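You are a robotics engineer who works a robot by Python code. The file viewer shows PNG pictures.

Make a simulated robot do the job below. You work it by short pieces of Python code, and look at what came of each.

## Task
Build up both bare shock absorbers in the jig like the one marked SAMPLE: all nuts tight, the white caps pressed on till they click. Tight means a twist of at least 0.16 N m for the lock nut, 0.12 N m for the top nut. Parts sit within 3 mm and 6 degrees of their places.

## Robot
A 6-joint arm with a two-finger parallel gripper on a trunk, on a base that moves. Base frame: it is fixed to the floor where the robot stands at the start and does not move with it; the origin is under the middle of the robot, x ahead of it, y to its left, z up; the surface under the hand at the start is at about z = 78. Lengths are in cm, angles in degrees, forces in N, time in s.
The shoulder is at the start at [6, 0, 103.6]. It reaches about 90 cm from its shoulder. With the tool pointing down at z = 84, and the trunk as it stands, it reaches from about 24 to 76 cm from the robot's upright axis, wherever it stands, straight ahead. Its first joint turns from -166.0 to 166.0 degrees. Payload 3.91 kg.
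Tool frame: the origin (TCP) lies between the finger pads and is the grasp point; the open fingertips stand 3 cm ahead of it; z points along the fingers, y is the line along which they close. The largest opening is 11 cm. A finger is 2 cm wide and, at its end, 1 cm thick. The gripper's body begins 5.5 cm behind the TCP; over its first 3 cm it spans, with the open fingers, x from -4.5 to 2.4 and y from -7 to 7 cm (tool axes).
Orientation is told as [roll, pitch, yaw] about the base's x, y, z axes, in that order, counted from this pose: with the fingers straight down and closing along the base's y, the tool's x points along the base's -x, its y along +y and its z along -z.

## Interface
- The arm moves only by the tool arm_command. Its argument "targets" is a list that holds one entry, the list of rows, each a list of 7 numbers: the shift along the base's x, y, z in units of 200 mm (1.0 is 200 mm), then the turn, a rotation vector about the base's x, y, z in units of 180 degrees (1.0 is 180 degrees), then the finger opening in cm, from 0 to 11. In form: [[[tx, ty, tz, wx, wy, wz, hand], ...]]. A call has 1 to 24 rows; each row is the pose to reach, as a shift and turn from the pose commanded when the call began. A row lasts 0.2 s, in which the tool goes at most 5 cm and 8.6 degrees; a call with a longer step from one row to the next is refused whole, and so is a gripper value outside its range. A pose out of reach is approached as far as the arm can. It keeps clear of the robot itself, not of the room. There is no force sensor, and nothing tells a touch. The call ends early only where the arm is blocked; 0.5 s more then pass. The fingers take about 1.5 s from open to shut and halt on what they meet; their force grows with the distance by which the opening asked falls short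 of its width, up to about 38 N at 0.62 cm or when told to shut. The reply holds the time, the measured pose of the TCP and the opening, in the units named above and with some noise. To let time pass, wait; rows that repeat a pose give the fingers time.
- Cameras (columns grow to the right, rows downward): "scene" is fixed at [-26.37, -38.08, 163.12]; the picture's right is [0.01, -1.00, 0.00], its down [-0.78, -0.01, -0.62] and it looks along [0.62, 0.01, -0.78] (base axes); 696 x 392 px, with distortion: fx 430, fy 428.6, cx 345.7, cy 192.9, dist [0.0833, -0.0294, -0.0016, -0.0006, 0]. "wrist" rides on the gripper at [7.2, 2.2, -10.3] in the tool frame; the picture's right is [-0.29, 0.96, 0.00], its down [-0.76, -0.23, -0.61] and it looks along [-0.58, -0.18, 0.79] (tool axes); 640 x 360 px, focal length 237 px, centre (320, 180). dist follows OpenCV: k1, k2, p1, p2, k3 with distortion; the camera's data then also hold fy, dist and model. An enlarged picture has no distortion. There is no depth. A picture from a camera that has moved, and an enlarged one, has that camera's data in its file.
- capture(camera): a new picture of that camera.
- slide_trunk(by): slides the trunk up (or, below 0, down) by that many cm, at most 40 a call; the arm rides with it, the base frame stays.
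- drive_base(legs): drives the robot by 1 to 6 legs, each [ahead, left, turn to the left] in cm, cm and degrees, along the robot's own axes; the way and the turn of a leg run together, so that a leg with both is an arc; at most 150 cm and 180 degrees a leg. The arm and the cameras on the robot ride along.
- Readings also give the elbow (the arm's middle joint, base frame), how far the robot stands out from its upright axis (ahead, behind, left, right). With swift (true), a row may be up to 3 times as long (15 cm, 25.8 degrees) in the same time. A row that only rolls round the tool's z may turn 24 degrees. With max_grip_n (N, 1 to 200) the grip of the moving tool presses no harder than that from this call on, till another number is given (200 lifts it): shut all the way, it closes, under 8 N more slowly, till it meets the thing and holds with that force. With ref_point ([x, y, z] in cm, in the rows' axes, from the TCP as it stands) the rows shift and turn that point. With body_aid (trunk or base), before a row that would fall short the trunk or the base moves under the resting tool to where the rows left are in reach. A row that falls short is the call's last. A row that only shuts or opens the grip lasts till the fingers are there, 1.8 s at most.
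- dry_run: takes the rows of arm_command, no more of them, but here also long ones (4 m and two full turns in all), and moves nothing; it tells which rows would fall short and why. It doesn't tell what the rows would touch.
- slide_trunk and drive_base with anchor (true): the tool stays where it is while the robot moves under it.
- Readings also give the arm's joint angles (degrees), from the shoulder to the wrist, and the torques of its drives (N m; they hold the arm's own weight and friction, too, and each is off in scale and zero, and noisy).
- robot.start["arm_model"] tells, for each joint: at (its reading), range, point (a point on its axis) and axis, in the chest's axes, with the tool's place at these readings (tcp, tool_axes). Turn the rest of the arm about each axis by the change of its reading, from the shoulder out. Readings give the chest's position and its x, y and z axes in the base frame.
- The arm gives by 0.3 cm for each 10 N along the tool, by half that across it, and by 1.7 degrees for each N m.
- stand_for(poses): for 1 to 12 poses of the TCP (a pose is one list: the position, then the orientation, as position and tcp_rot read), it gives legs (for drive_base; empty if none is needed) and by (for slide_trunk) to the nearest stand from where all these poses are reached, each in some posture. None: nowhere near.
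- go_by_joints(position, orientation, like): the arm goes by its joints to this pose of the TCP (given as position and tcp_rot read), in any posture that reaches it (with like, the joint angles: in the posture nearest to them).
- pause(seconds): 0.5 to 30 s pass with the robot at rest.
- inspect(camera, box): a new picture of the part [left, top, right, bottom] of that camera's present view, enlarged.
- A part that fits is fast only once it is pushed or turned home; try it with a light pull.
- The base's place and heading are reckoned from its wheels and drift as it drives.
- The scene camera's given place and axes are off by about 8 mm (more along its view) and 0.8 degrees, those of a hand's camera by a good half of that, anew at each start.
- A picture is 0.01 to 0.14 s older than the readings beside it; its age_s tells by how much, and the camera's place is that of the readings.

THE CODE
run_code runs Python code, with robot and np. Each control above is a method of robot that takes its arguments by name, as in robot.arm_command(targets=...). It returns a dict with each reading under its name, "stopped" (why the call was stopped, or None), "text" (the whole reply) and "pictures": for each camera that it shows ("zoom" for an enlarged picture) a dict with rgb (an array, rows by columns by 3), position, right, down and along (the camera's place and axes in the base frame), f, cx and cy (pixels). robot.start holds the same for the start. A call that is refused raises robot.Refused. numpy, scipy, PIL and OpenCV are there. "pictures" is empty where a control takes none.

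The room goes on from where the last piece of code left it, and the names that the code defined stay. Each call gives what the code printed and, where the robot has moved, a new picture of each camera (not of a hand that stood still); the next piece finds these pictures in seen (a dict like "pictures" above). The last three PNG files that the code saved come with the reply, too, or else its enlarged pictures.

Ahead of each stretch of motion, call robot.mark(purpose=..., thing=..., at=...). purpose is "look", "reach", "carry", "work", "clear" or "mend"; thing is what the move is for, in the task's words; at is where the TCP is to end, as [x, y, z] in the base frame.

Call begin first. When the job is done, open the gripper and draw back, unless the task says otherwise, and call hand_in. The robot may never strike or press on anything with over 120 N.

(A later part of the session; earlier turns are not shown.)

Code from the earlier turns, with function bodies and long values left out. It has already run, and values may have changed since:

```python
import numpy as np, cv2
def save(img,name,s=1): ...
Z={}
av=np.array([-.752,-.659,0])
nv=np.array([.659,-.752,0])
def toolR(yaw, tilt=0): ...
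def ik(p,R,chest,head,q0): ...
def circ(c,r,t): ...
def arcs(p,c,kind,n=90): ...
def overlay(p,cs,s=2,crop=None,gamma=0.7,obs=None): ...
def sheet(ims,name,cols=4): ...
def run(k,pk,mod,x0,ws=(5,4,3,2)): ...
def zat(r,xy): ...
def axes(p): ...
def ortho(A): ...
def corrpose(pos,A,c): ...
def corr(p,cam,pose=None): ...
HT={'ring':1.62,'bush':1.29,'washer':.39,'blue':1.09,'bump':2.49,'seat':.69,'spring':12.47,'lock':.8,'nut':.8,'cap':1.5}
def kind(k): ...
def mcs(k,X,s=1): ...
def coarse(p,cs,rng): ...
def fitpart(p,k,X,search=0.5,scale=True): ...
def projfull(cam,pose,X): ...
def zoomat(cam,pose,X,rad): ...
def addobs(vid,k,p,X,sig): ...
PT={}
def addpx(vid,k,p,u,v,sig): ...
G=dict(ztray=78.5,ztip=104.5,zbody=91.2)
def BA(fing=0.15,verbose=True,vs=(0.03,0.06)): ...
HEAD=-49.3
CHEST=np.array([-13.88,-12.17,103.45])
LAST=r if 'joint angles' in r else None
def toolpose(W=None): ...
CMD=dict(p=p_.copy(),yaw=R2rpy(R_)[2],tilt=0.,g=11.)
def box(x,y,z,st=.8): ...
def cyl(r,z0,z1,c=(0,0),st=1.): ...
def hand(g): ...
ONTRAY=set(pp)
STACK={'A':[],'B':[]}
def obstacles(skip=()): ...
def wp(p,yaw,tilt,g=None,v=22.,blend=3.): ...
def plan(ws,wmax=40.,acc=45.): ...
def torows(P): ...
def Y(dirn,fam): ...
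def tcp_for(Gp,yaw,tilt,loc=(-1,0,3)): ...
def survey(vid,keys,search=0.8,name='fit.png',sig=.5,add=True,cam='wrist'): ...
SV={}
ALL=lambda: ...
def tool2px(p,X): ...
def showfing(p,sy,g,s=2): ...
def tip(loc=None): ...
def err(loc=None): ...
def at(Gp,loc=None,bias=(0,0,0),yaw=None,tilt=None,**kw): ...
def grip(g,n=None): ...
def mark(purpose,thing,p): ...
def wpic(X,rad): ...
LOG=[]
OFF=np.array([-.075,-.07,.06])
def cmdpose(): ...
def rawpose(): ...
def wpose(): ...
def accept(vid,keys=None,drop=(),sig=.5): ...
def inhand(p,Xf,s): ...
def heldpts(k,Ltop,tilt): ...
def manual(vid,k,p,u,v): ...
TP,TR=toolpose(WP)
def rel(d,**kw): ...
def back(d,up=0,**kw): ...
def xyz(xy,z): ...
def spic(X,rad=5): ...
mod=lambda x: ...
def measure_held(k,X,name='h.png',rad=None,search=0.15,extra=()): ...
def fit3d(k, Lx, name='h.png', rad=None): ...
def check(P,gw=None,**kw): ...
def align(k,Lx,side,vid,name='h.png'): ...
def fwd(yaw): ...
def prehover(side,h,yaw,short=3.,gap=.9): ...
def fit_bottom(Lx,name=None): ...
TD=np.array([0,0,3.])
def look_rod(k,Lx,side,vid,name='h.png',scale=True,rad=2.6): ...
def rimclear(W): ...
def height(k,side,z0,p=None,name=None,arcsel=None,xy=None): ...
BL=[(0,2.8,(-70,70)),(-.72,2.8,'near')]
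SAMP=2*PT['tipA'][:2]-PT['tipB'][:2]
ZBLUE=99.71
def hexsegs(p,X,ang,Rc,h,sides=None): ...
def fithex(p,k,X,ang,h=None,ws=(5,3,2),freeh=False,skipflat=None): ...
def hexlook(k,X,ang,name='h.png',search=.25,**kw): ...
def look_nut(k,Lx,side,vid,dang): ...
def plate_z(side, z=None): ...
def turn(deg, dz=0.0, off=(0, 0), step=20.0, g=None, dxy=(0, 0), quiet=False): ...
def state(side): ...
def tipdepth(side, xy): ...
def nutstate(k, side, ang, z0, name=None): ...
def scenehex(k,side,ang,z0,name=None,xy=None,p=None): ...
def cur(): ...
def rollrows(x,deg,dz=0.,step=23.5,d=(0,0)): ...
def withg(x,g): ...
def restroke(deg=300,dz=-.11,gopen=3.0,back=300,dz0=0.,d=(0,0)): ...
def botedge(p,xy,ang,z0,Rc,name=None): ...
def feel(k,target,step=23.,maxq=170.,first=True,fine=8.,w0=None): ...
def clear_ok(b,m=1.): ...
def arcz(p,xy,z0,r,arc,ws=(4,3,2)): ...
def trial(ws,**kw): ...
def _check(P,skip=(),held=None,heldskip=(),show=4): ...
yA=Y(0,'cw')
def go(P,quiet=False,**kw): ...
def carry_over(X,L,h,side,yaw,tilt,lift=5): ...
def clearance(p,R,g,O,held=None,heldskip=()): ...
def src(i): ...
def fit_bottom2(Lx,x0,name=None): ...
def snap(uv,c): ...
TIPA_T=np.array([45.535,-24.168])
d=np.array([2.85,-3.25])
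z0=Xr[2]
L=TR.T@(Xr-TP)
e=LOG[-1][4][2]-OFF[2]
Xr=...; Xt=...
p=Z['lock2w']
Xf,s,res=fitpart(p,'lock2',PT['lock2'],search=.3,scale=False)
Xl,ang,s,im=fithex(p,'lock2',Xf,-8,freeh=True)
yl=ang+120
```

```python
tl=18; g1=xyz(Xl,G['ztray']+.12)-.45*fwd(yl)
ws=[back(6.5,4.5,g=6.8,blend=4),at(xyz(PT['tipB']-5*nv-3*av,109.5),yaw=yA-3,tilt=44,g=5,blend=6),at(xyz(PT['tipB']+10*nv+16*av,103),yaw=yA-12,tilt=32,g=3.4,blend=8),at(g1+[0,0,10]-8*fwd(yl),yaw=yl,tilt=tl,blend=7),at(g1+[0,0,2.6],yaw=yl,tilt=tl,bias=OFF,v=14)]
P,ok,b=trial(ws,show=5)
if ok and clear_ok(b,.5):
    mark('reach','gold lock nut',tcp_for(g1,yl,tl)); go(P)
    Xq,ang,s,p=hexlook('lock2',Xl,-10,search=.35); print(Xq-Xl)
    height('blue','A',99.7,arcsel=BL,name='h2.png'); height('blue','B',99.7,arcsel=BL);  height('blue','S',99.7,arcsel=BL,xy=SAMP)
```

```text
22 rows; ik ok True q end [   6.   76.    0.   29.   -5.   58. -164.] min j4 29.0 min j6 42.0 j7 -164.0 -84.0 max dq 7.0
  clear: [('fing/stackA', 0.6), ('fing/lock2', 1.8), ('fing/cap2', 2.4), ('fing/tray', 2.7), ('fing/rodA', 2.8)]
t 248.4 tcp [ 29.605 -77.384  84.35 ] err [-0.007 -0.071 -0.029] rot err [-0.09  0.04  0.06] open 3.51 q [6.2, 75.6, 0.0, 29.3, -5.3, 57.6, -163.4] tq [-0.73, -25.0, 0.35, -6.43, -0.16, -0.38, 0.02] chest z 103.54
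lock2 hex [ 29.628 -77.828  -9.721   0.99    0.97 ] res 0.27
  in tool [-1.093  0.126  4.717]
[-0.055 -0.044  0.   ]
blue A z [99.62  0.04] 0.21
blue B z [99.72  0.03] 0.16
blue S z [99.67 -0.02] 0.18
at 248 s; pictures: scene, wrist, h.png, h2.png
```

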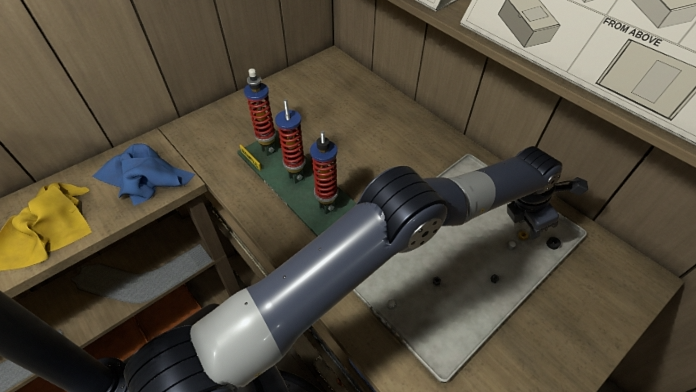

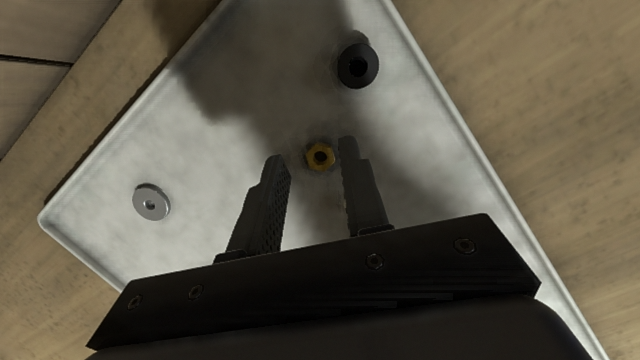

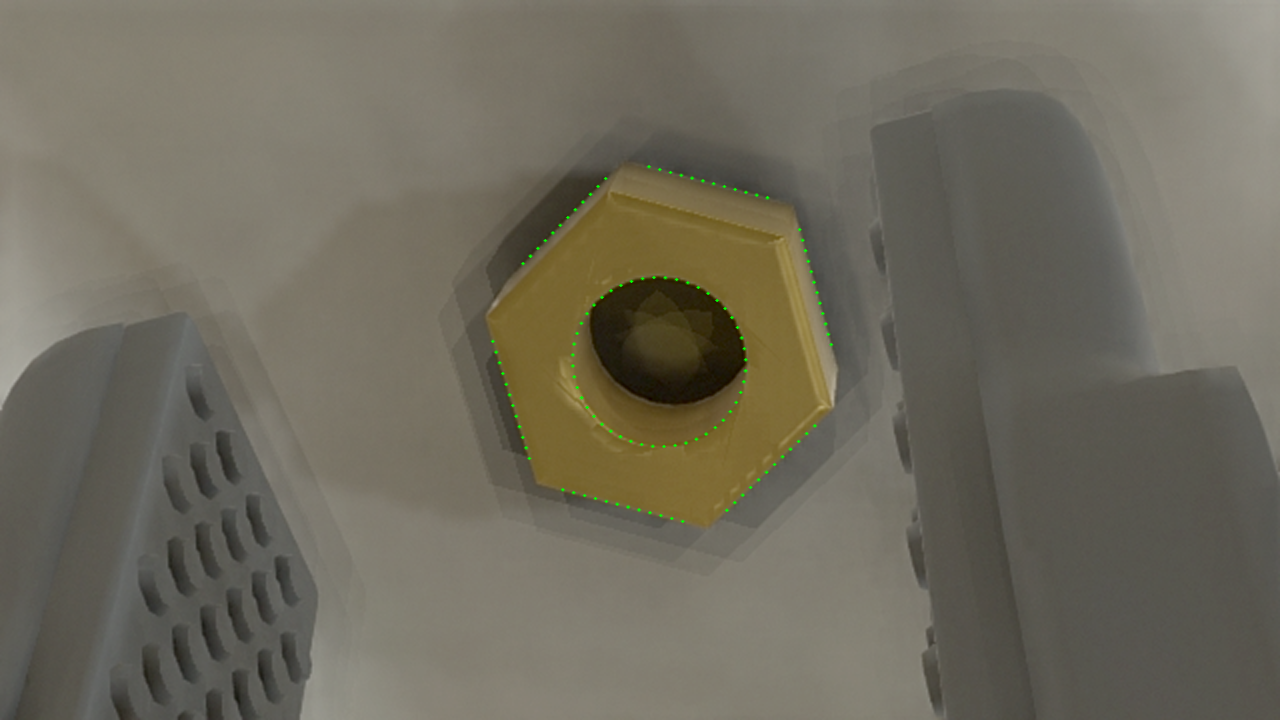

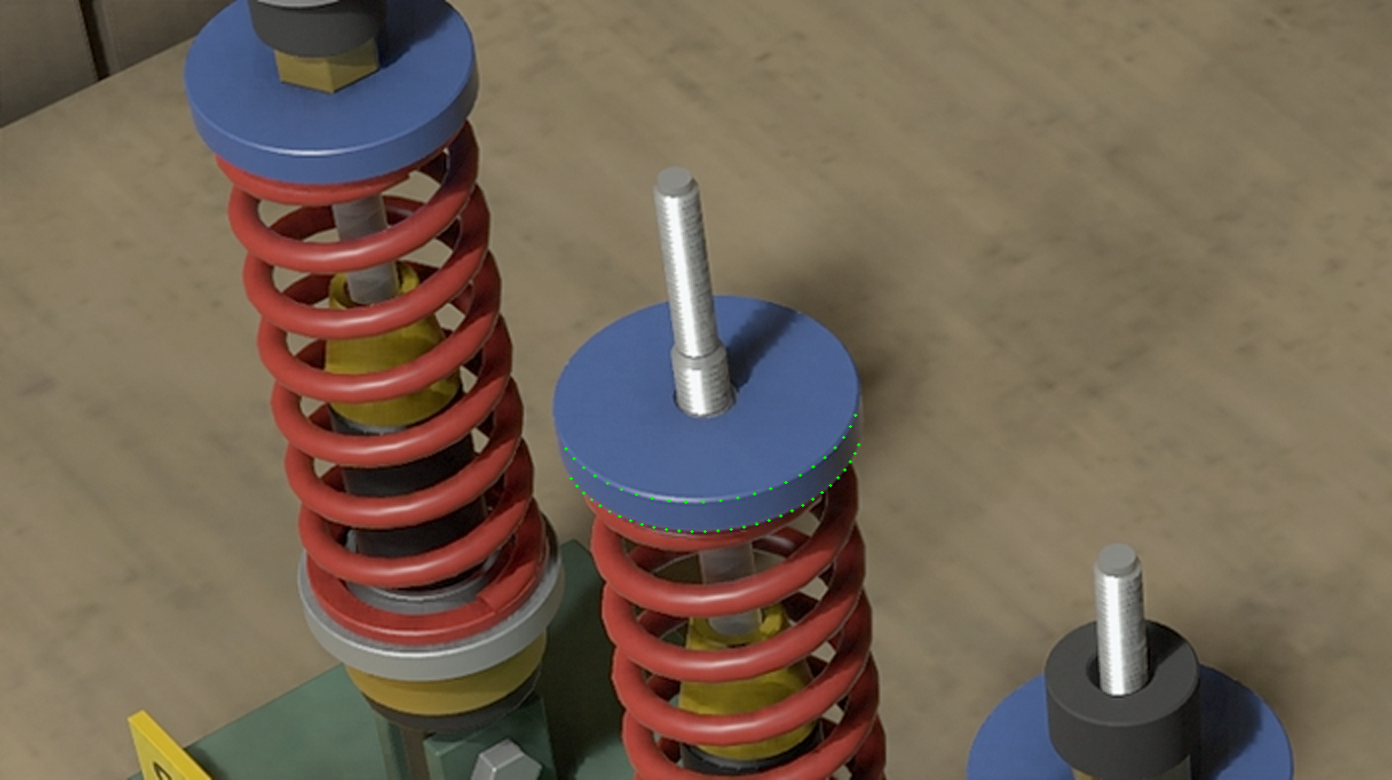

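```python
g1=xyz(Xq,G['ztray']+.14)-.45*fwd(yl); yl=ang+120
go(plan([at(g1,yaw=yl,bias=(err()+OFF)/2,v=6)]),quiet=True); print('corner',tip()-g1,LAST['joint torques'])
grip(0,20)
X,a,s,p=hexlook('lock2',Xq,ang,skipflat=yl+90,name='h0.png'); L=TR.T@(X-TP); dang=a-CMD['yaw']; print('part-corner',X-tip(),(X-tip())@fwd(yl))
q,e=ik(xyz(PT['tipA'],103),toolR(158,0),CHEST,HEAD,[-42,50,0,50,0,80,-166]); print(q.round(1)); j1A=q[0]; y4=HEAD+166-j1A
yP=y4-8
ph=prehover('A',HT['lock'],yP,short=1.6,gap=1.2)
ws=[at(X+[0,0,3],L,v=10,blend=.6),at(X+[0,0,11]-5*fwd(yl),L,yaw=yl+2,v=18,blend=5),at(xyz(PT['tipB']+10*nv+14*av,107),L,yaw=yP-22,v=22,blend=8),at(ph+[0,0,2.2]+10*av+1*nv,L,yaw=yP-8,v=22,blend=5),at(ph,L,yaw=yP,bias=OFF,v=14)]
P,ok,b=trial(ws,gw=1.8,skip=['lock2'],held=heldpts('lock2',L,tl),show=7)
if ok and clear_ok(b,.8) and abs(LAST['opening']-1.83)<.12 and abs(L[1])<.1:
    mark('carry','gold lock nut',at(xyz(PT['tipA'],101.2),L,yaw=yP)['p']); go(P); ONTRAY.discard('lock2')
    Xr,Xt=look_nut('lock2',L,'A','v45',dang)
```

```text
corner [-0.019 -0.016 -0.017] [-0.48, -25.04, 0.37, -6.85, -0.13, -0.39, 0.01]
t 250.9 tcp [ 29.53  -77.427  81.878] err [ 0.005 -0.072  0.035] rot err [ 0.01  0.11 -0.09] open 1.8 q [6.1, 77.9, 0.0, 28.9, -5.5, 55.8, -163.2] tq [-0.75, -24.41, 0.43, -6.76, -0.16, -0.25, 0.02] chest z 103.54
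lock2 hex [ 29.663 -77.873 -10.226   0.998   0.97 ] res 0.3
  in tool [-0.283  0.025  2.381]
part-corner [ 0.147 -0.469  0.81 ] 0.4912054191845194
[ -41.8   44.2    0.    54.9    0.    80.9 -165.5]
21 rows; ik ok True q end [ -46.   30.    0.   69.   -9.   65. -152.] min j4 29.0 min j6 55.0 j7 -165.0 -152.0 max dq 7.0
  clear: [('held/tray', 0.8), ('fing/tray', 1.0), ('held/rodA', 1.0), ('fing/rodA', 1.7), ('wrist/shelf', 1.9), ('held/cap2', 2.0), ('fing/cap2', 2.0)]
t 256.0 tcp [ 43.623 -23.009 109.176] err [-0.061 -0.097  0.072] rot err [0.19 0.06 0.07] open 1.8 q [-45.4, 29.9, 0.0, 68.5, -8.2, 65.6, -152.0] tq [-0.2, -15.94, 0.38, -6.85, -0.11, -0.34, -0.05] chest z 103.49
lock2 hex [ 44.018 -23.246  30.599   0.993   0.97 ] res 0.4
  in tool [-0.283  0.019  2.381]
  tipA [-0.02  -0.046  0.   ] 0.983 0.17
held shift [0.003 0.006 0.   ] tip [ 45.375 -24.068 104.643] tip-held [ 1.357 -0.821 -2.181] by scale [ 1.351 -0.785 -2.352]
at 256 s; pictures: scene, wrist, h0.png, h.png
```

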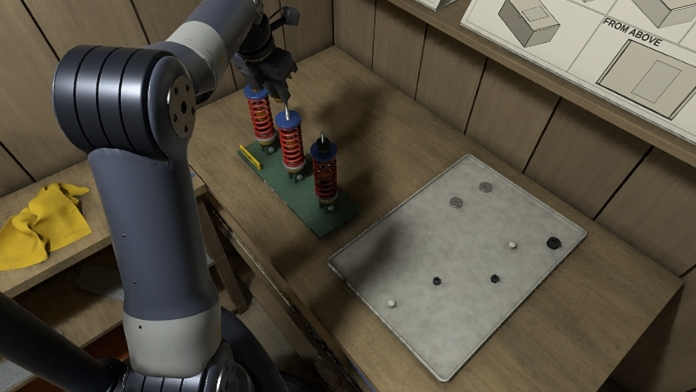

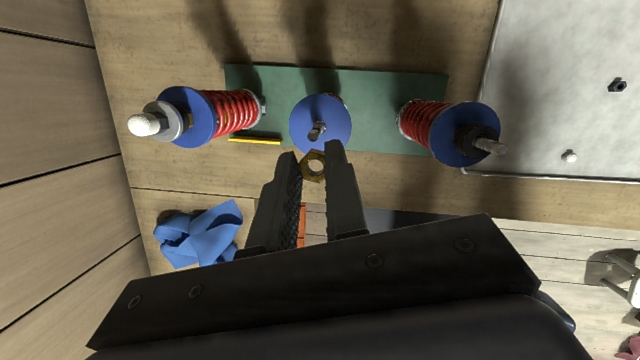

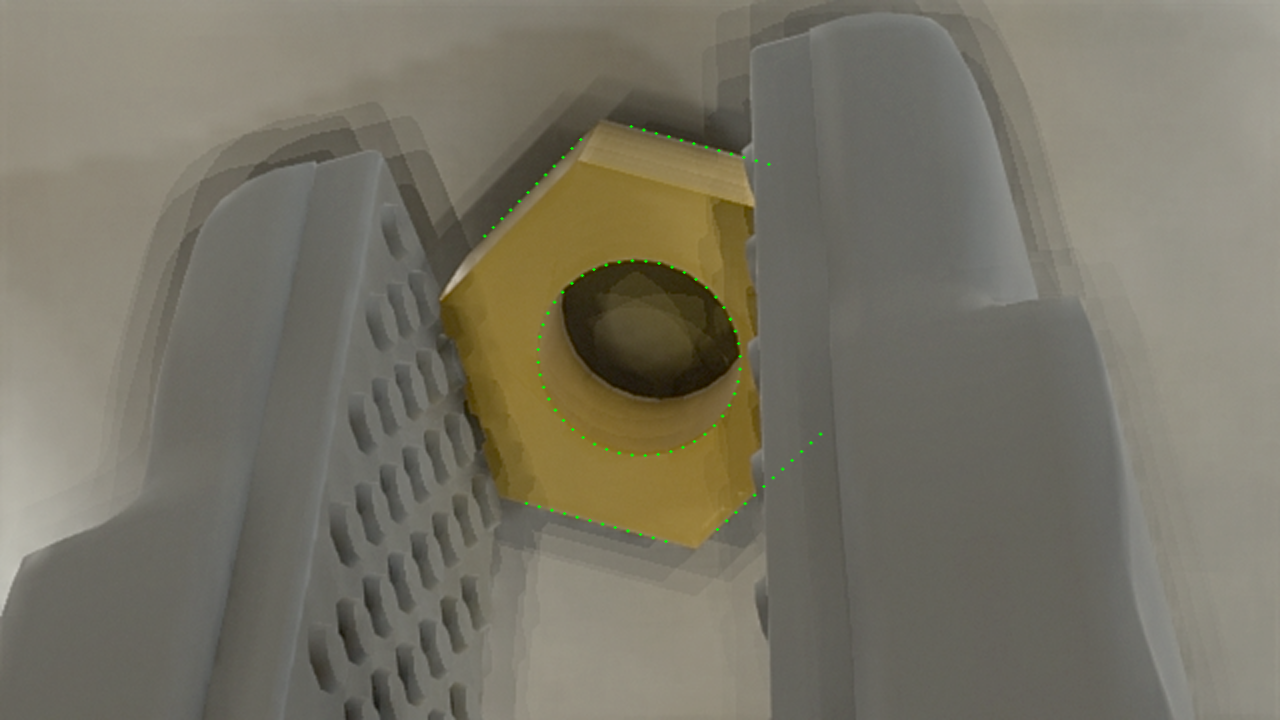

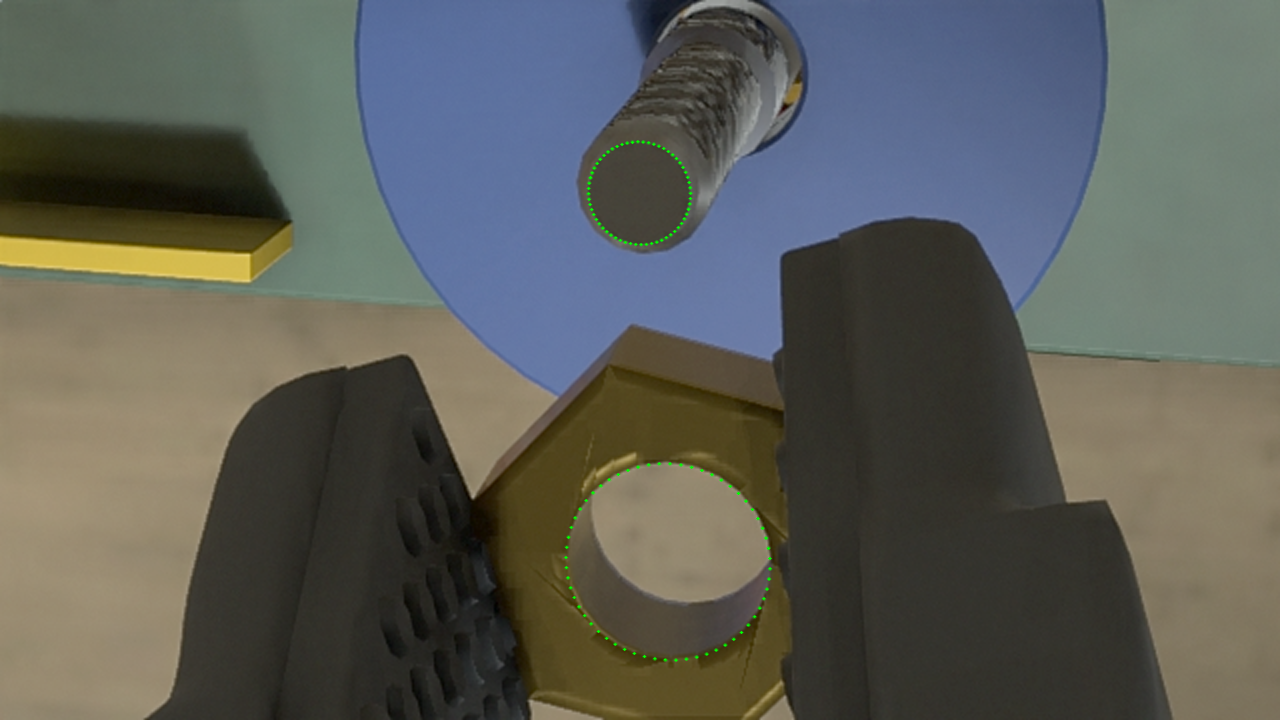

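```python
L=TR.T@(Xr-TP); d=np.array([1.37,-.83])
go(plan([rel([*d,-.5],v=6,blend=.3),rel([*d,-1.7],v=3,blend=.3),rel([*d,-4.35],v=5)]))
Xr,Xt=look_nut('lock2',L,'A','v46',dang); print(Xr)
```

```text
t 257.8 tcp [ 45.055 -23.814 104.709] err [ 0.    -0.073 -0.045] rot err [0.12 0.14 0.04] open 1.8 q [-44.7, 34.1, 0.0, 70.0, -8.4, 59.9, -151.9] tq [-0.73, -17.2, 0.44, -6.7, -0.21, -0.39, 0.03] chest z 103.49
lock2 hex [ 45.446 -24.074  31.008   0.99    0.97 ] res 0.39
  in tool [-0.274  0.035  2.383]
  tipA [ 0.062 -0.079  0.   ] 0.986 0.21
held shift [ 0.    -0.019  0.   ] tip [ 45.457 -24.1   104.643] tip-held [ 0.011 -0.027  2.287] by scale [-0.004  0.004  2.199]
[ 45.446 -24.074 102.356]
at 258 s; pictures: scene, wrist, h.png
```

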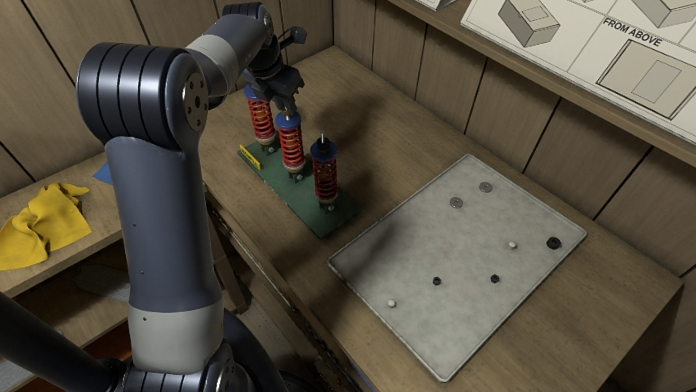

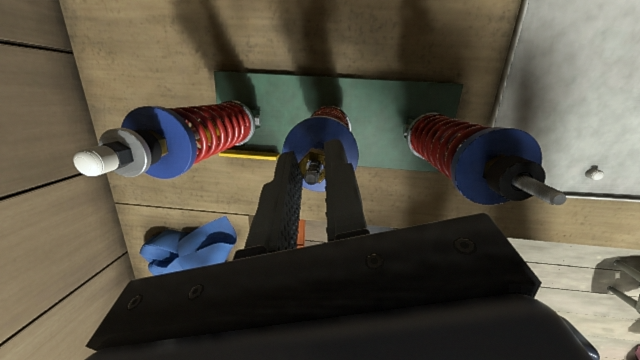

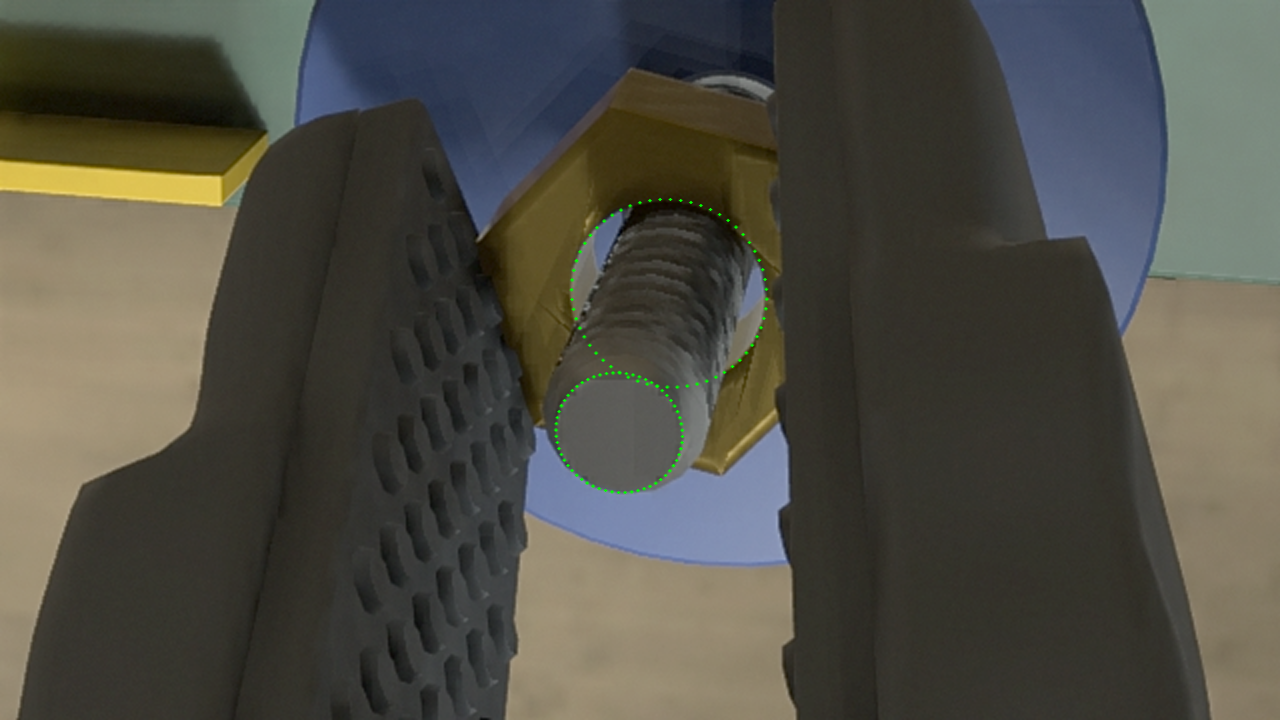

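```python
go(plan([rel([0,-.01,-.35],v=3,blend=.1),rel([0,-.01,-1.25],v=2)]))
Xr,Xt=look_nut('lock2',L,'A','v47',dang); print(Xr,LOG[-1][4])
scenehex('lock2','A',CMD['yaw']+dang,101.2,'h0.png')
```

```text
t 258.7 tcp [ 44.951 -23.84  103.597] err [-0.103 -0.089  0.093] rot err [0.1  0.05 0.06] open 1.8 q [-44.6, 34.6, 0.0, 71.0, -8.6, 58.2, -151.6] tq [-1.12, -13.73, 0.4, -5.13, 0.06, -0.04, 0.04] chest z 103.5
lock2 hex [ 45.371 -24.116  30.502   0.993   0.97 ] res 0.4
  in tool [-0.247  0.036  2.392]
  tipA [-0.03 -0.07  0.  ] 0.974 0.26
held shift [ 0.024 -0.034  0.   ] tip [ 45.365 -24.092 104.643] tip-held [-0.005  0.024  3.398] by scale [-0.042  0.104  3.194]
[ 45.371 -24.116 101.245] [-0.126 -0.104  0.12 ]
  scene: nut top z [101.245  -0.007  30.02 ]
at 259 s; pictures: scene, wrist, h.png, h0.png
```

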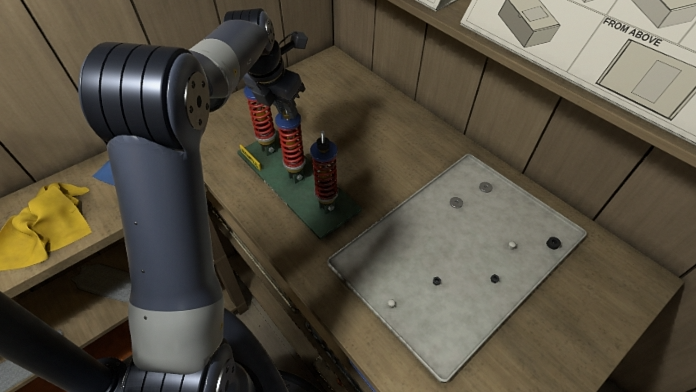

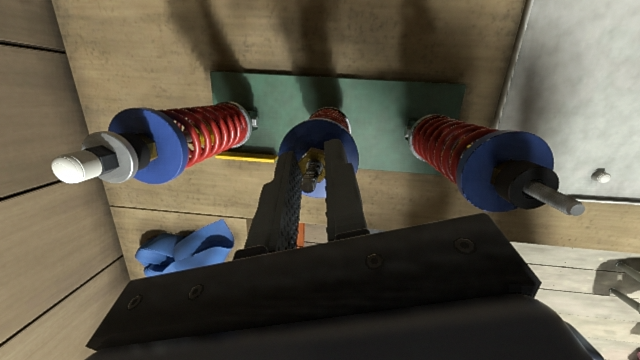

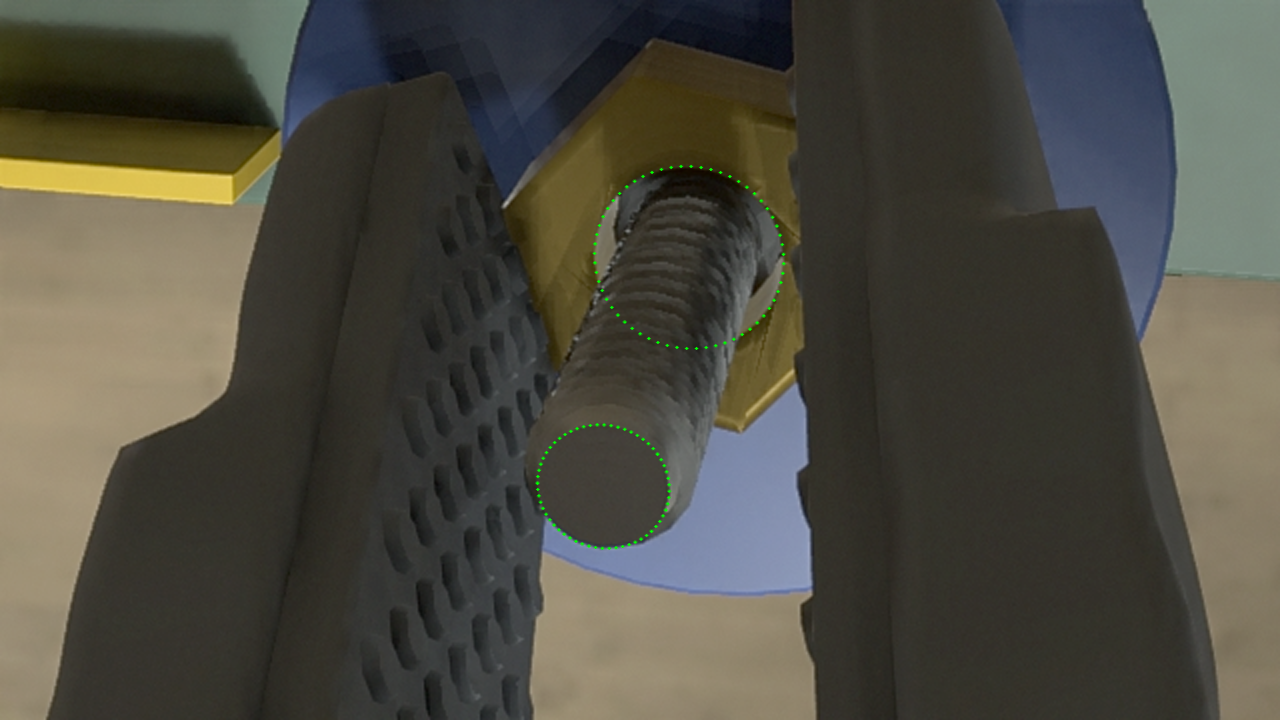

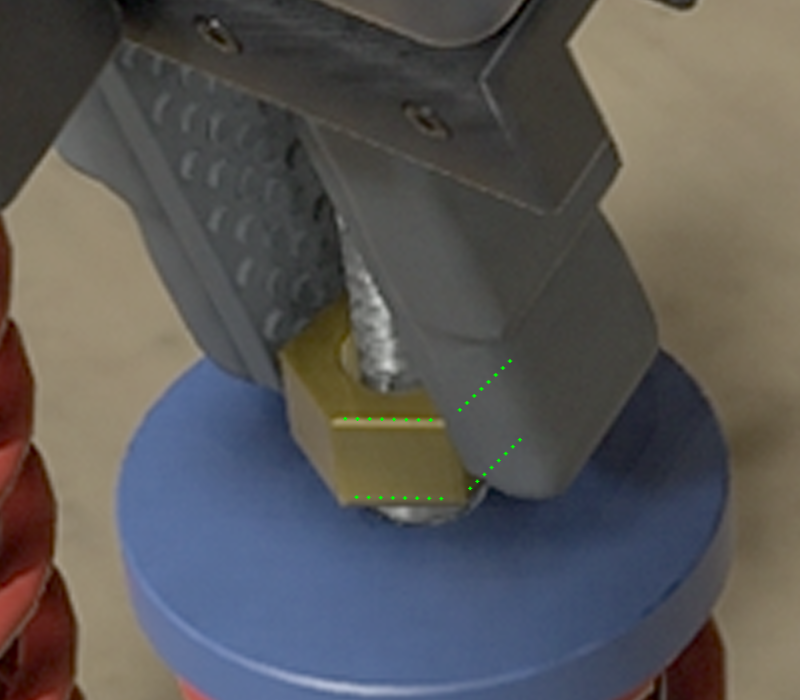

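```python
nang=CMD['yaw']+dang
mark('work','gold lock nut',xyz(TIPA_T,103.5))
c=xyz([45.43,-24.10],100.55)
P=plan([at(c,TD,yaw=CMD['yaw'],tilt=0,bias=OFF,v=6)],wmax=25); P[:,5]=3.0
P=np.r_[[withg(cur(),3.0)],P]; check(P,skip=['A'])
go(P)
Xq,a,s,p=hexlook('lock2',xyz([45.43,-24.10],101.22),nang,search=.25); state('A')
scenehex('lock2','A',a,101.2,'h0.png')
```

```text
7 rows; ik ok True q end [ -42.   44.    0.   54.    0.   82. -158.] min j4 54.0 min j6 58.0 j7 -158.0 -151.0 max dq 6.0
  clear: [('body/sampletop', 5.6), ('body/rodB', 6.4), ('fing/sample', 6.9), ('fing/sampletop', 7.3)]
t 260.6 tcp [ 45.442 -24.113 103.584] err [-0.063 -0.083  0.094] rot err [ 0.06 -0.11 -0.04] open 3.04 q [-41.6, 43.9, 0.0, 54.2, 0.1, 81.7, -158.2] tq [-0.47, -18.78, 0.35, -6.72, 0.05, 0.06, -0.04] chest z 103.49
lock2 hex [ 45.41  -23.991  30.49    1.007   0.997] res 0.3
  in tool [-0.091 -0.086  2.364]
  tipA [-0.005  0.068  0.   ] 0.993 0.16
  raw z 103.61 cmd z 103.55 tip in tool [-0.12 -0.11 -1.06] by scale [-0.08 -0.1  -1.11]
  scene: nut top z [101.164  -0.002  30.485]
at 261 s; pictures: scene, wrist, h.png, h0.png
```

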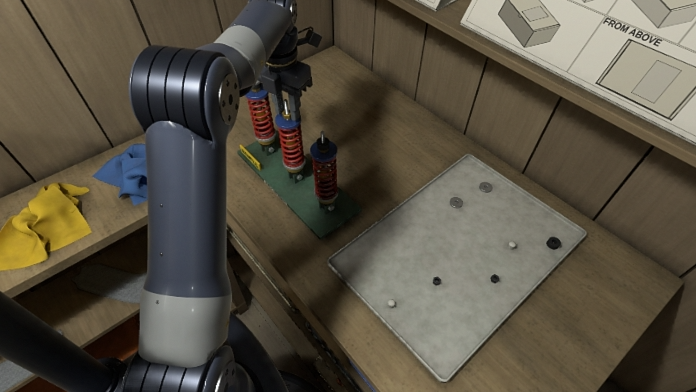

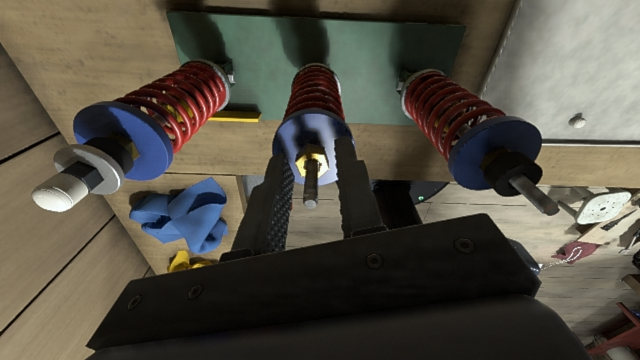

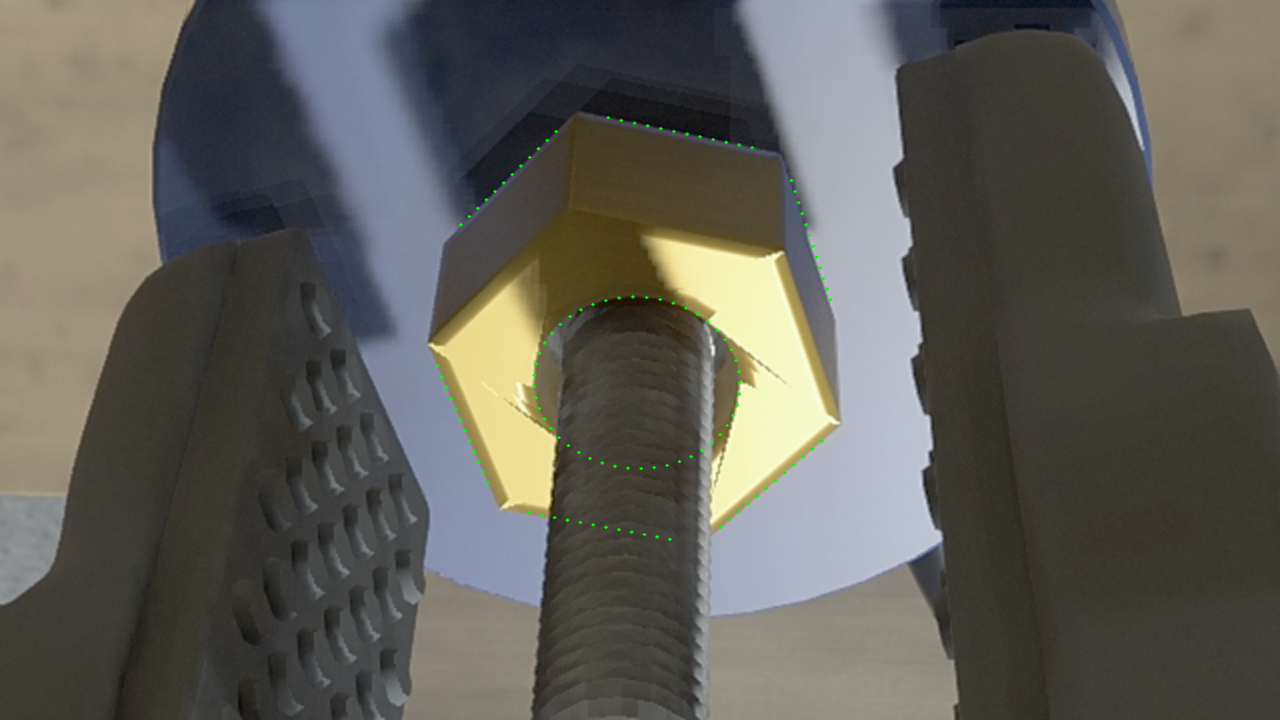

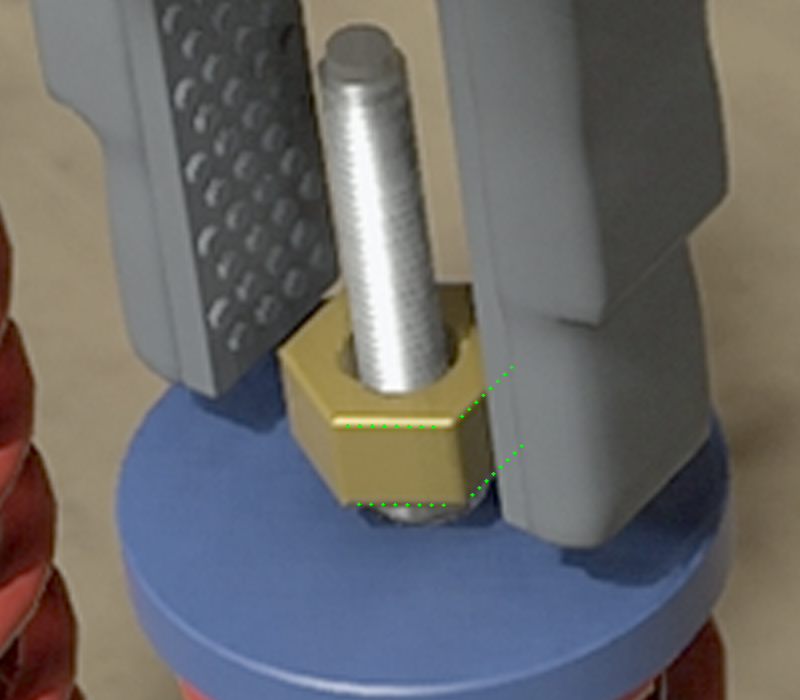

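```python
sh=toolR(CMD['yaw'])@np.array([-.095,-.1,0])+[0,0,-.1]
x=cur(); x[:3]+=sh; rows=[withg(x,2.5),withg(x,0)]; r1=rollrows(rows[-1],46,dz=-.1); rows+=r1+rollrows(r1[-1],276,dz=-.1)
go(np.array(rows),max_grip_n=38); tipdepth('A',(0,0))
zn=scenehex('lock2','A',CMD['yaw']+dang,101.06,'h0.png'); state('A')
```

```text
t 264.7 tcp [ 45.403 -24.051 103.322] err [-0.069 -0.154  0.132] rot err [-0.03  0.13 -0.19] open 1.81 q [-41.8, 44.1, 0.0, 54.3, -0.1, 81.7, 164.4] tq [-2.85, -17.39, 0.36, -6.89, 0.69, -0.45, 0.04] chest z 103.49
  tipA [ 0.074 -0.029  0.   ] 0.999 0.22
  tip in tool [ 0.004 -0.011 -1.255] -> TCP z 103.388 cmd z 103.25
  scene: nut top z [ 101.05     0.002 -292.039]
  tipA [ 0.074 -0.029  0.   ] 0.999 0.22
  raw z 103.38 cmd z 103.25 tip in tool [ 0.06  0.01 -1.32] by scale [ 0.14  0.04 -1.41]
at 265 s; pictures: scene, wrist, h0.png
```

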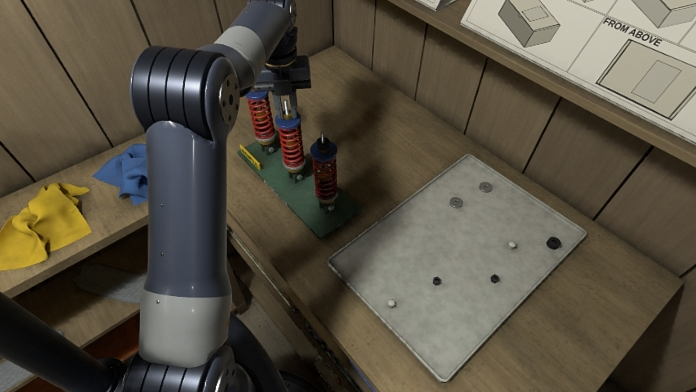

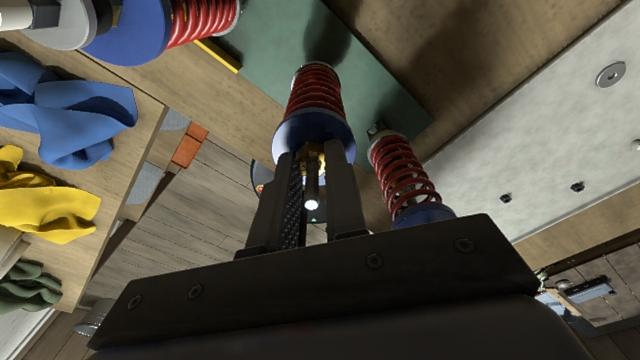

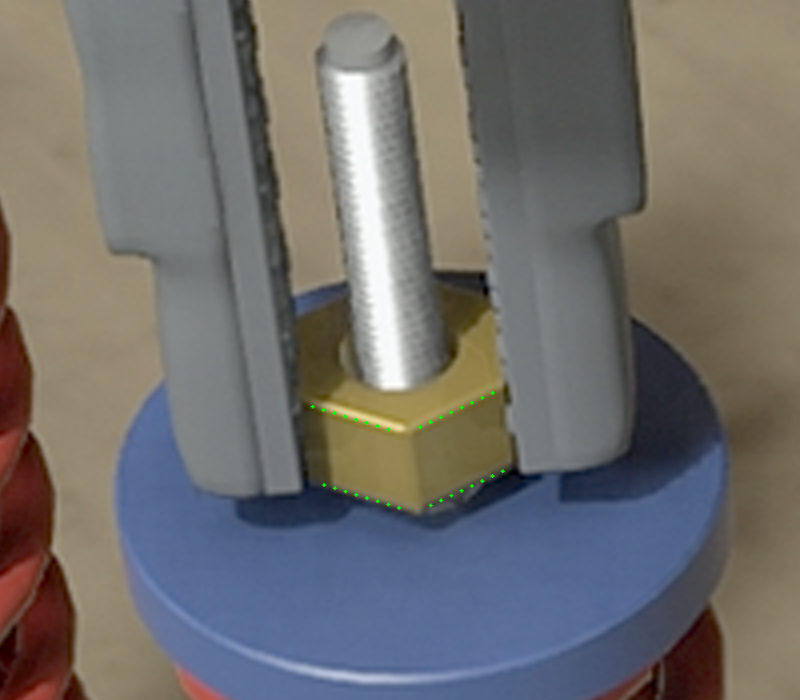

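```python
for i in range(3):
    r=restroke(d=(-.01,-.06) if i==0 else (0,0),dz0=.06 if i==0 else 0.); zn=scenehex('lock2','A',CMD['yaw']+dang,zn-.105,'h0.png'); tipdepth('A',(0,0))
    if abs(r['joint torques'][6])>.12 or r['opening']>1.9 or zn<100.74: break
height('blue','A',99.7,arcsel=BL)
```

```text
t 271.7 tcp [ 45.389 -24.024 103.216] err [-0.073 -0.068  0.076] rot err [ 0.06  0.03 -0.19] open 1.8 q [-41.7, 44.1, 0.0, 54.5, 0.2, 81.4, 164.2] tq [-1.24, -17.53, 0.36, -6.13, 0.2, -0.03, 0.03] chest z 103.49
  scene: nut top z [ 100.948    0.007 -292.009]
  tipA [0.04  0.013 0.   ] 0.998 0.18
  tip in tool [ 0.008 -0.023 -1.384] -> TCP z 103.26 cmd z 103.2
t 278.6 tcp [ 45.377 -24.041 103.079] err [-0.084 -0.085  0.049] rot err [-0.08  0.05 -0.08] open 1.78 q [-41.8, 44.1, 0.0, 54.7, -0.1, 81.1, 164.2] tq [-0.59, -17.95, 0.38, -5.05, 0.01, 0.53, 0.05] chest z 103.49
  scene: nut top z [ 100.854    0.002 -291.85 ]
  tipA [-0.022 -0.024  0.   ] 0.999 0.18
  tip in tool [-0.003  0.008 -1.569] -> TCP z 103.074 cmd z 103.09
t 285.9 tcp [ 45.362 -24.113 102.978] err [-0.1   -0.157  0.058] rot err [-0.03 -0.1  -0.13] open 1.8 q [-41.8, 44.0, 0.0, 55.1, 0.0, 80.5, 164.2] tq [-0.55, -19.14, 0.39, -6.02, -0.11, 0.57, 0.0] chest z 103.49
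  scene: nut top z [ 100.756   -0.004 -291.863]
  tipA [-0.103 -0.083  0.   ] 1.007 0.23
  tip in tool [-0.002  0.005 -1.733] -> TCP z 102.91 cmd z 102.98
blue A z [99.63  0.05] 0.23
at 286 s; pictures: scene, wrist, h0.png
```

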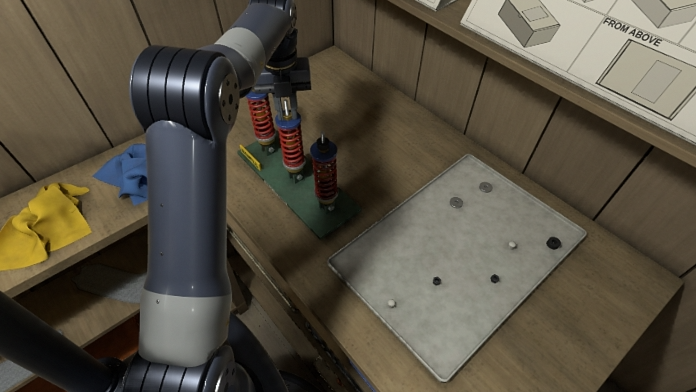

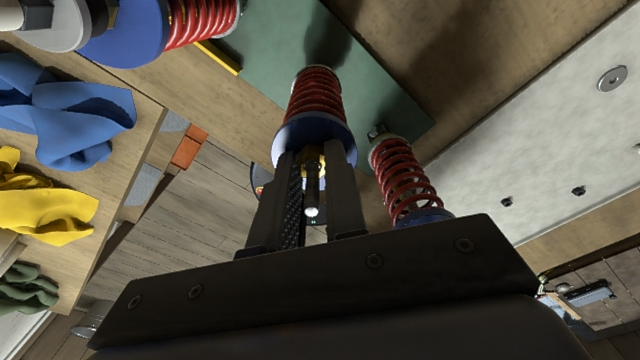

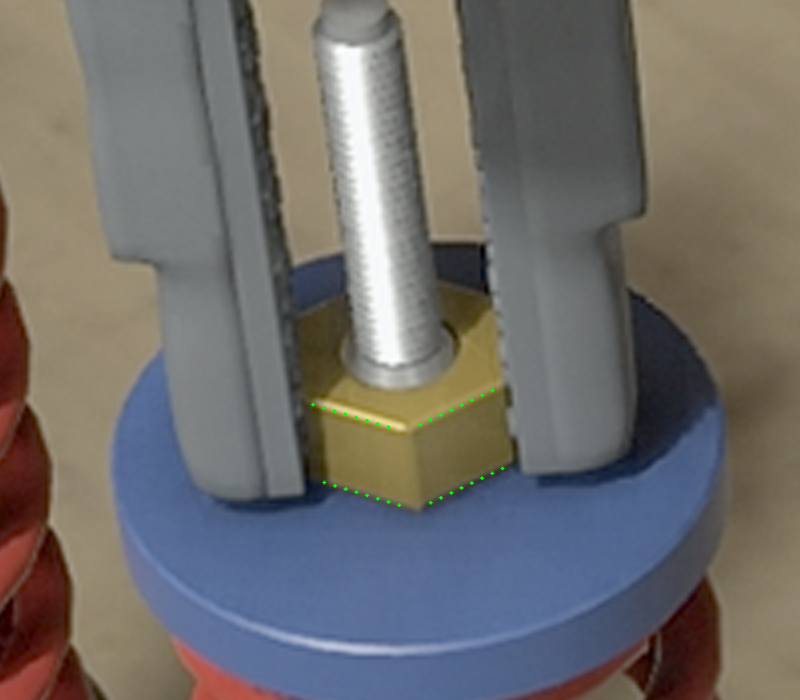

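```python
r=restroke(deg=165,dz=-.055,dz0=.08)
done=abs(r['joint torques'][6])>.25 or feel('lock2',.26,w0=1.82,first=False)
Xq,a,s,p=hexlook('lock2',xyz([45.42,-24.04],100.68),CMD['yaw']+dang,skipflat=CMD['yaw']+90,search=.15); print('nut vs hand',a-CMD['yaw']-dang,done)
scenehex('lock2','A',a,100.66,'h0.png'); print(LAST['joint torques'],CMD)
```

```text
t 292.1 tcp [ 45.382 -24.03  102.907] err [-0.08  -0.074 -0.038] rot err [ 0.05 -0.04 -0.12] open 1.81 q [-41.7, 44.2, 0.0, 54.9, 0.2, 80.9, 29.0] tq [-0.9, -20.98, 0.4, -7.86, -0.08, -0.38, -0.01] chest z 103.48
  j7 51.7 torque -0.05 open 1.81 lag 0.2
  j7 74.8 torque 0.16 open 1.81 lag 0.1
  j7 82.8 torque 0.16 open 1.81 lag 0.2
  j7 90.4 torque 0.24 open 1.81 lag 0.6
  j7 98.5 torque 0.33 open 1.81 lag 0.6
lock2 hex [  45.36   -24.091 -224.56     0.986    1.087] res 0.51
  in tool [-0.074 -0.007  2.26 ]
nut vs hand 2.4669167771872935 True
  scene: nut top z [ 100.733    0.032 -224.583]
[-2.34, -18.82, 0.45, -7.27, 0.71, -0.08, 0.33] {'p': array([ 45.462, -23.956, 102.921]), 'yaw': np.float64(-106.5216717363414), 'tilt': np.float64(0.0), 'g': np.float64(0.0)}
at 295 s; pictures: scene, wrist, h.png, h0.png
```

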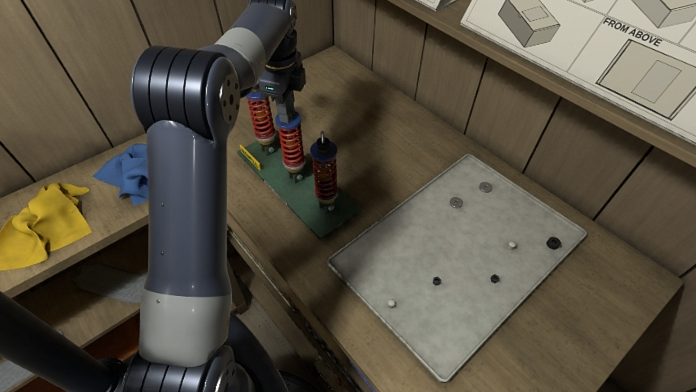

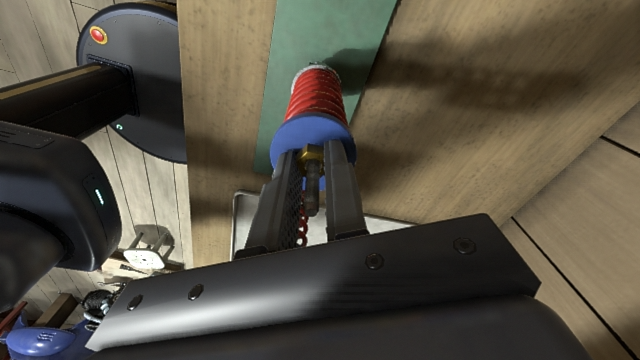

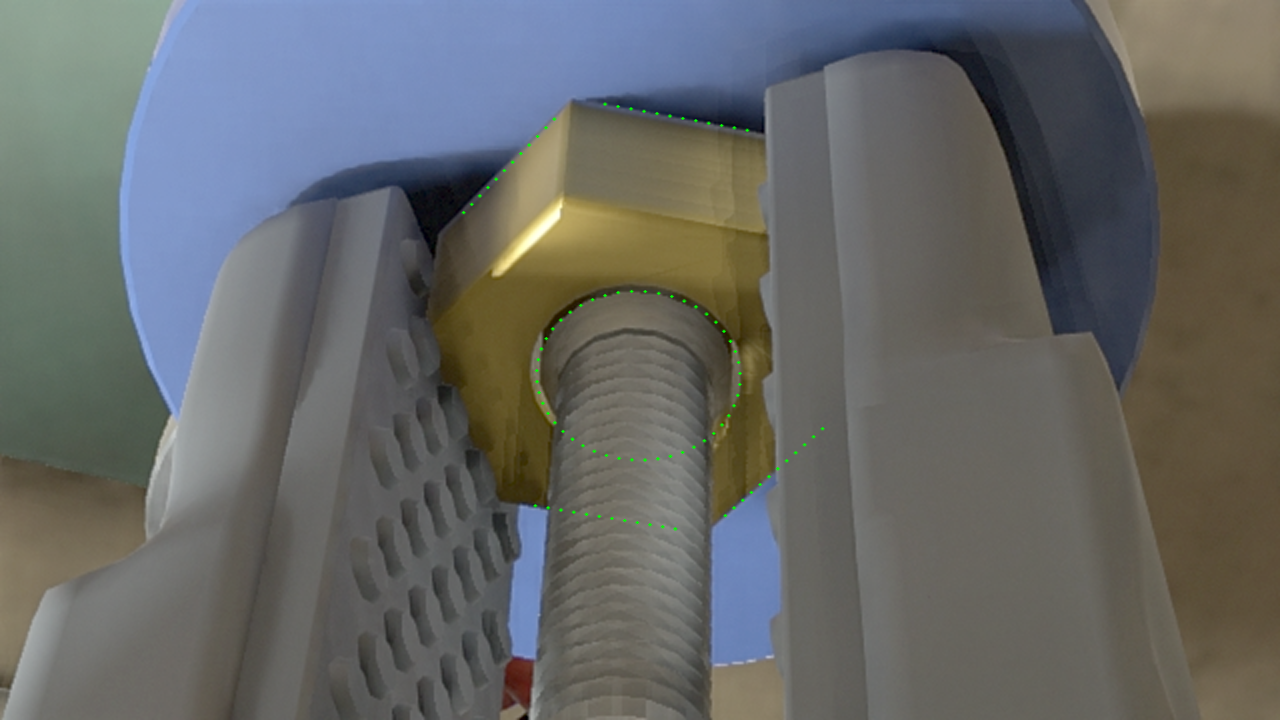

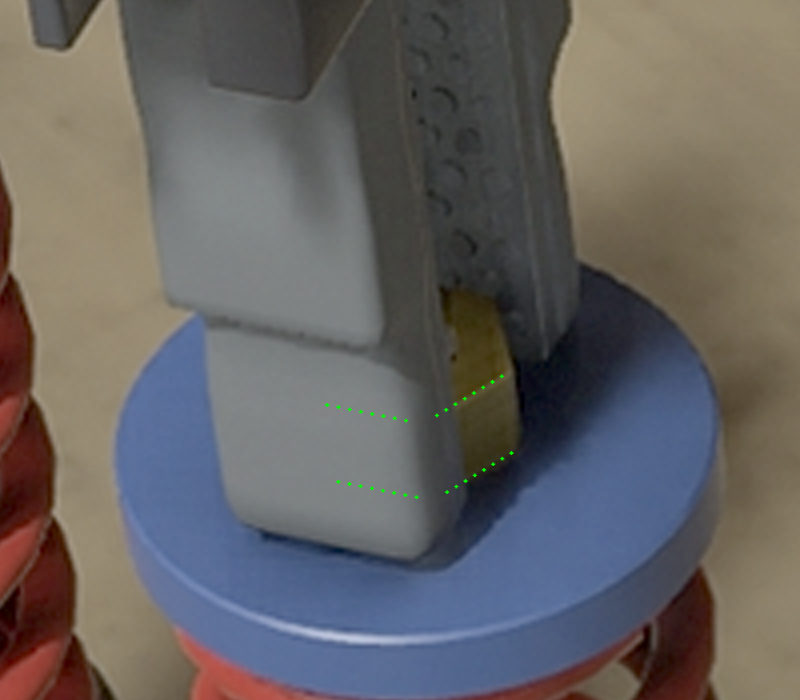

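```python
mark('clear','gold lock nut',CMD['p']+[0,0,6]); grip(3.2); STACK['A']=[(2.8,99.72),(1.1,100.7)]
y0=CMD['yaw']; Xb2=SV['v40'][1]['bush2'][1]; PT['bush2'][:2]=(Xb2[:2]+PT['bush2'][:2])/2
g1=xyz(PT['bush2'],G['ztray']+.2)
for dn,tl in ((6,32),(10,34),(14,34),(6,38)):
    yb=Y(dn,'ccw'); gg=g1-.2*fwd(yb)
    ws=[rel([0,0,5.5],blend=2.5),at(xyz(PT['tipB']+2*nv+0*av,109),TD,yaw=y0-25,tilt=4,g=3.7,blend=6),at(xyz(PT['tipB']+12*nv+20*av,99),yaw=yb+35,tilt=20,blend=9),at(gg+[0,0,10]-8*fwd(yb),yaw=yb+5,tilt=tl,blend=7),at(gg+[0,0,2.8],yaw=yb,tilt=tl,bias=OFF,v=14,blend=.1),at(gg,yaw=yb,tilt=tl,bias=OFF,v=14)]
    print(dn,tl); P,ok,b=trial(ws,skip=['bush2'],show=7)
```

```text
t 295.6 tcp [ 45.423 -23.96  102.966] err [-0.039 -0.003  0.045] rot err [-0.14 -0.03  0.09] open 3.2 q [-42.0, 44.1, 0.0, 55.0, -0.1, 80.7, 99.1] tq [-0.04, -19.46, 0.43, -6.34, 0.06, -0.05, 0.03] chest z 103.49
6 32
25 rows; ik ok True q end [ 14.  79.   0.  30.  16.  41. 150.] min j4 30.0 min j6 40.0 j7 99.0 151.0 max dq 7.0
  clear: [('fing/tray', 0.1), ('fing/stackA', 0.5), ('fing/rim', 0.6), ('fing/rodA', 1.1), ('fing/rodB', 3.3), ('body/cap2', 4.0), ('fing/cap2', 4.5)]
10 34
25 rows; ik ok True q end [ 15.  79.   0.  32.  22.  40. 141.] min j4 32.0 min j6 40.0 j7 99.0 142.0 max dq 6.0
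  clear: [('fing/tray', 0.1), ('fing/stackA', 0.5), ('fing/rim', 0.6), ('fing/rodA', 1.1), ('fing/rodB', 3.3), ('body/cap2', 3.8), ('fing/cap2', 4.3)]
14 34
24 rows; ik ok True q end [ 16.  80.   0.  30.  24.  43. 136.] min j4 30.0 min j6 43.0 j7 99.0 137.0 max dq 6.0
  clear: [('fing/tray', 0.1), ('fing/stackA', 0.5), ('fing/rim', 0.6), ('fing/rodA', 1.1), ('fing/rodB', 3.4), ('body/cap2', 4.0), ('fing/cap2', 4.2)]
6 38
25 rows; ik ok True q end [ 15.  77.   0.  38.  25.  31. 141.] min j4 38.0 min j6 31.0 j7 99.0 142.0 max dq 6.0
  clear: [('fing/tray', 0.1), ('fing/stackA', 0.5), ('fing/rim', 0.6), ('fing/rodA', 1.1), ('body/cap2', 3.3), ('fing/rodB', 3.3), ('fing/cap2', 4.1)]
at 296 s; pictures: scene, wrist
```

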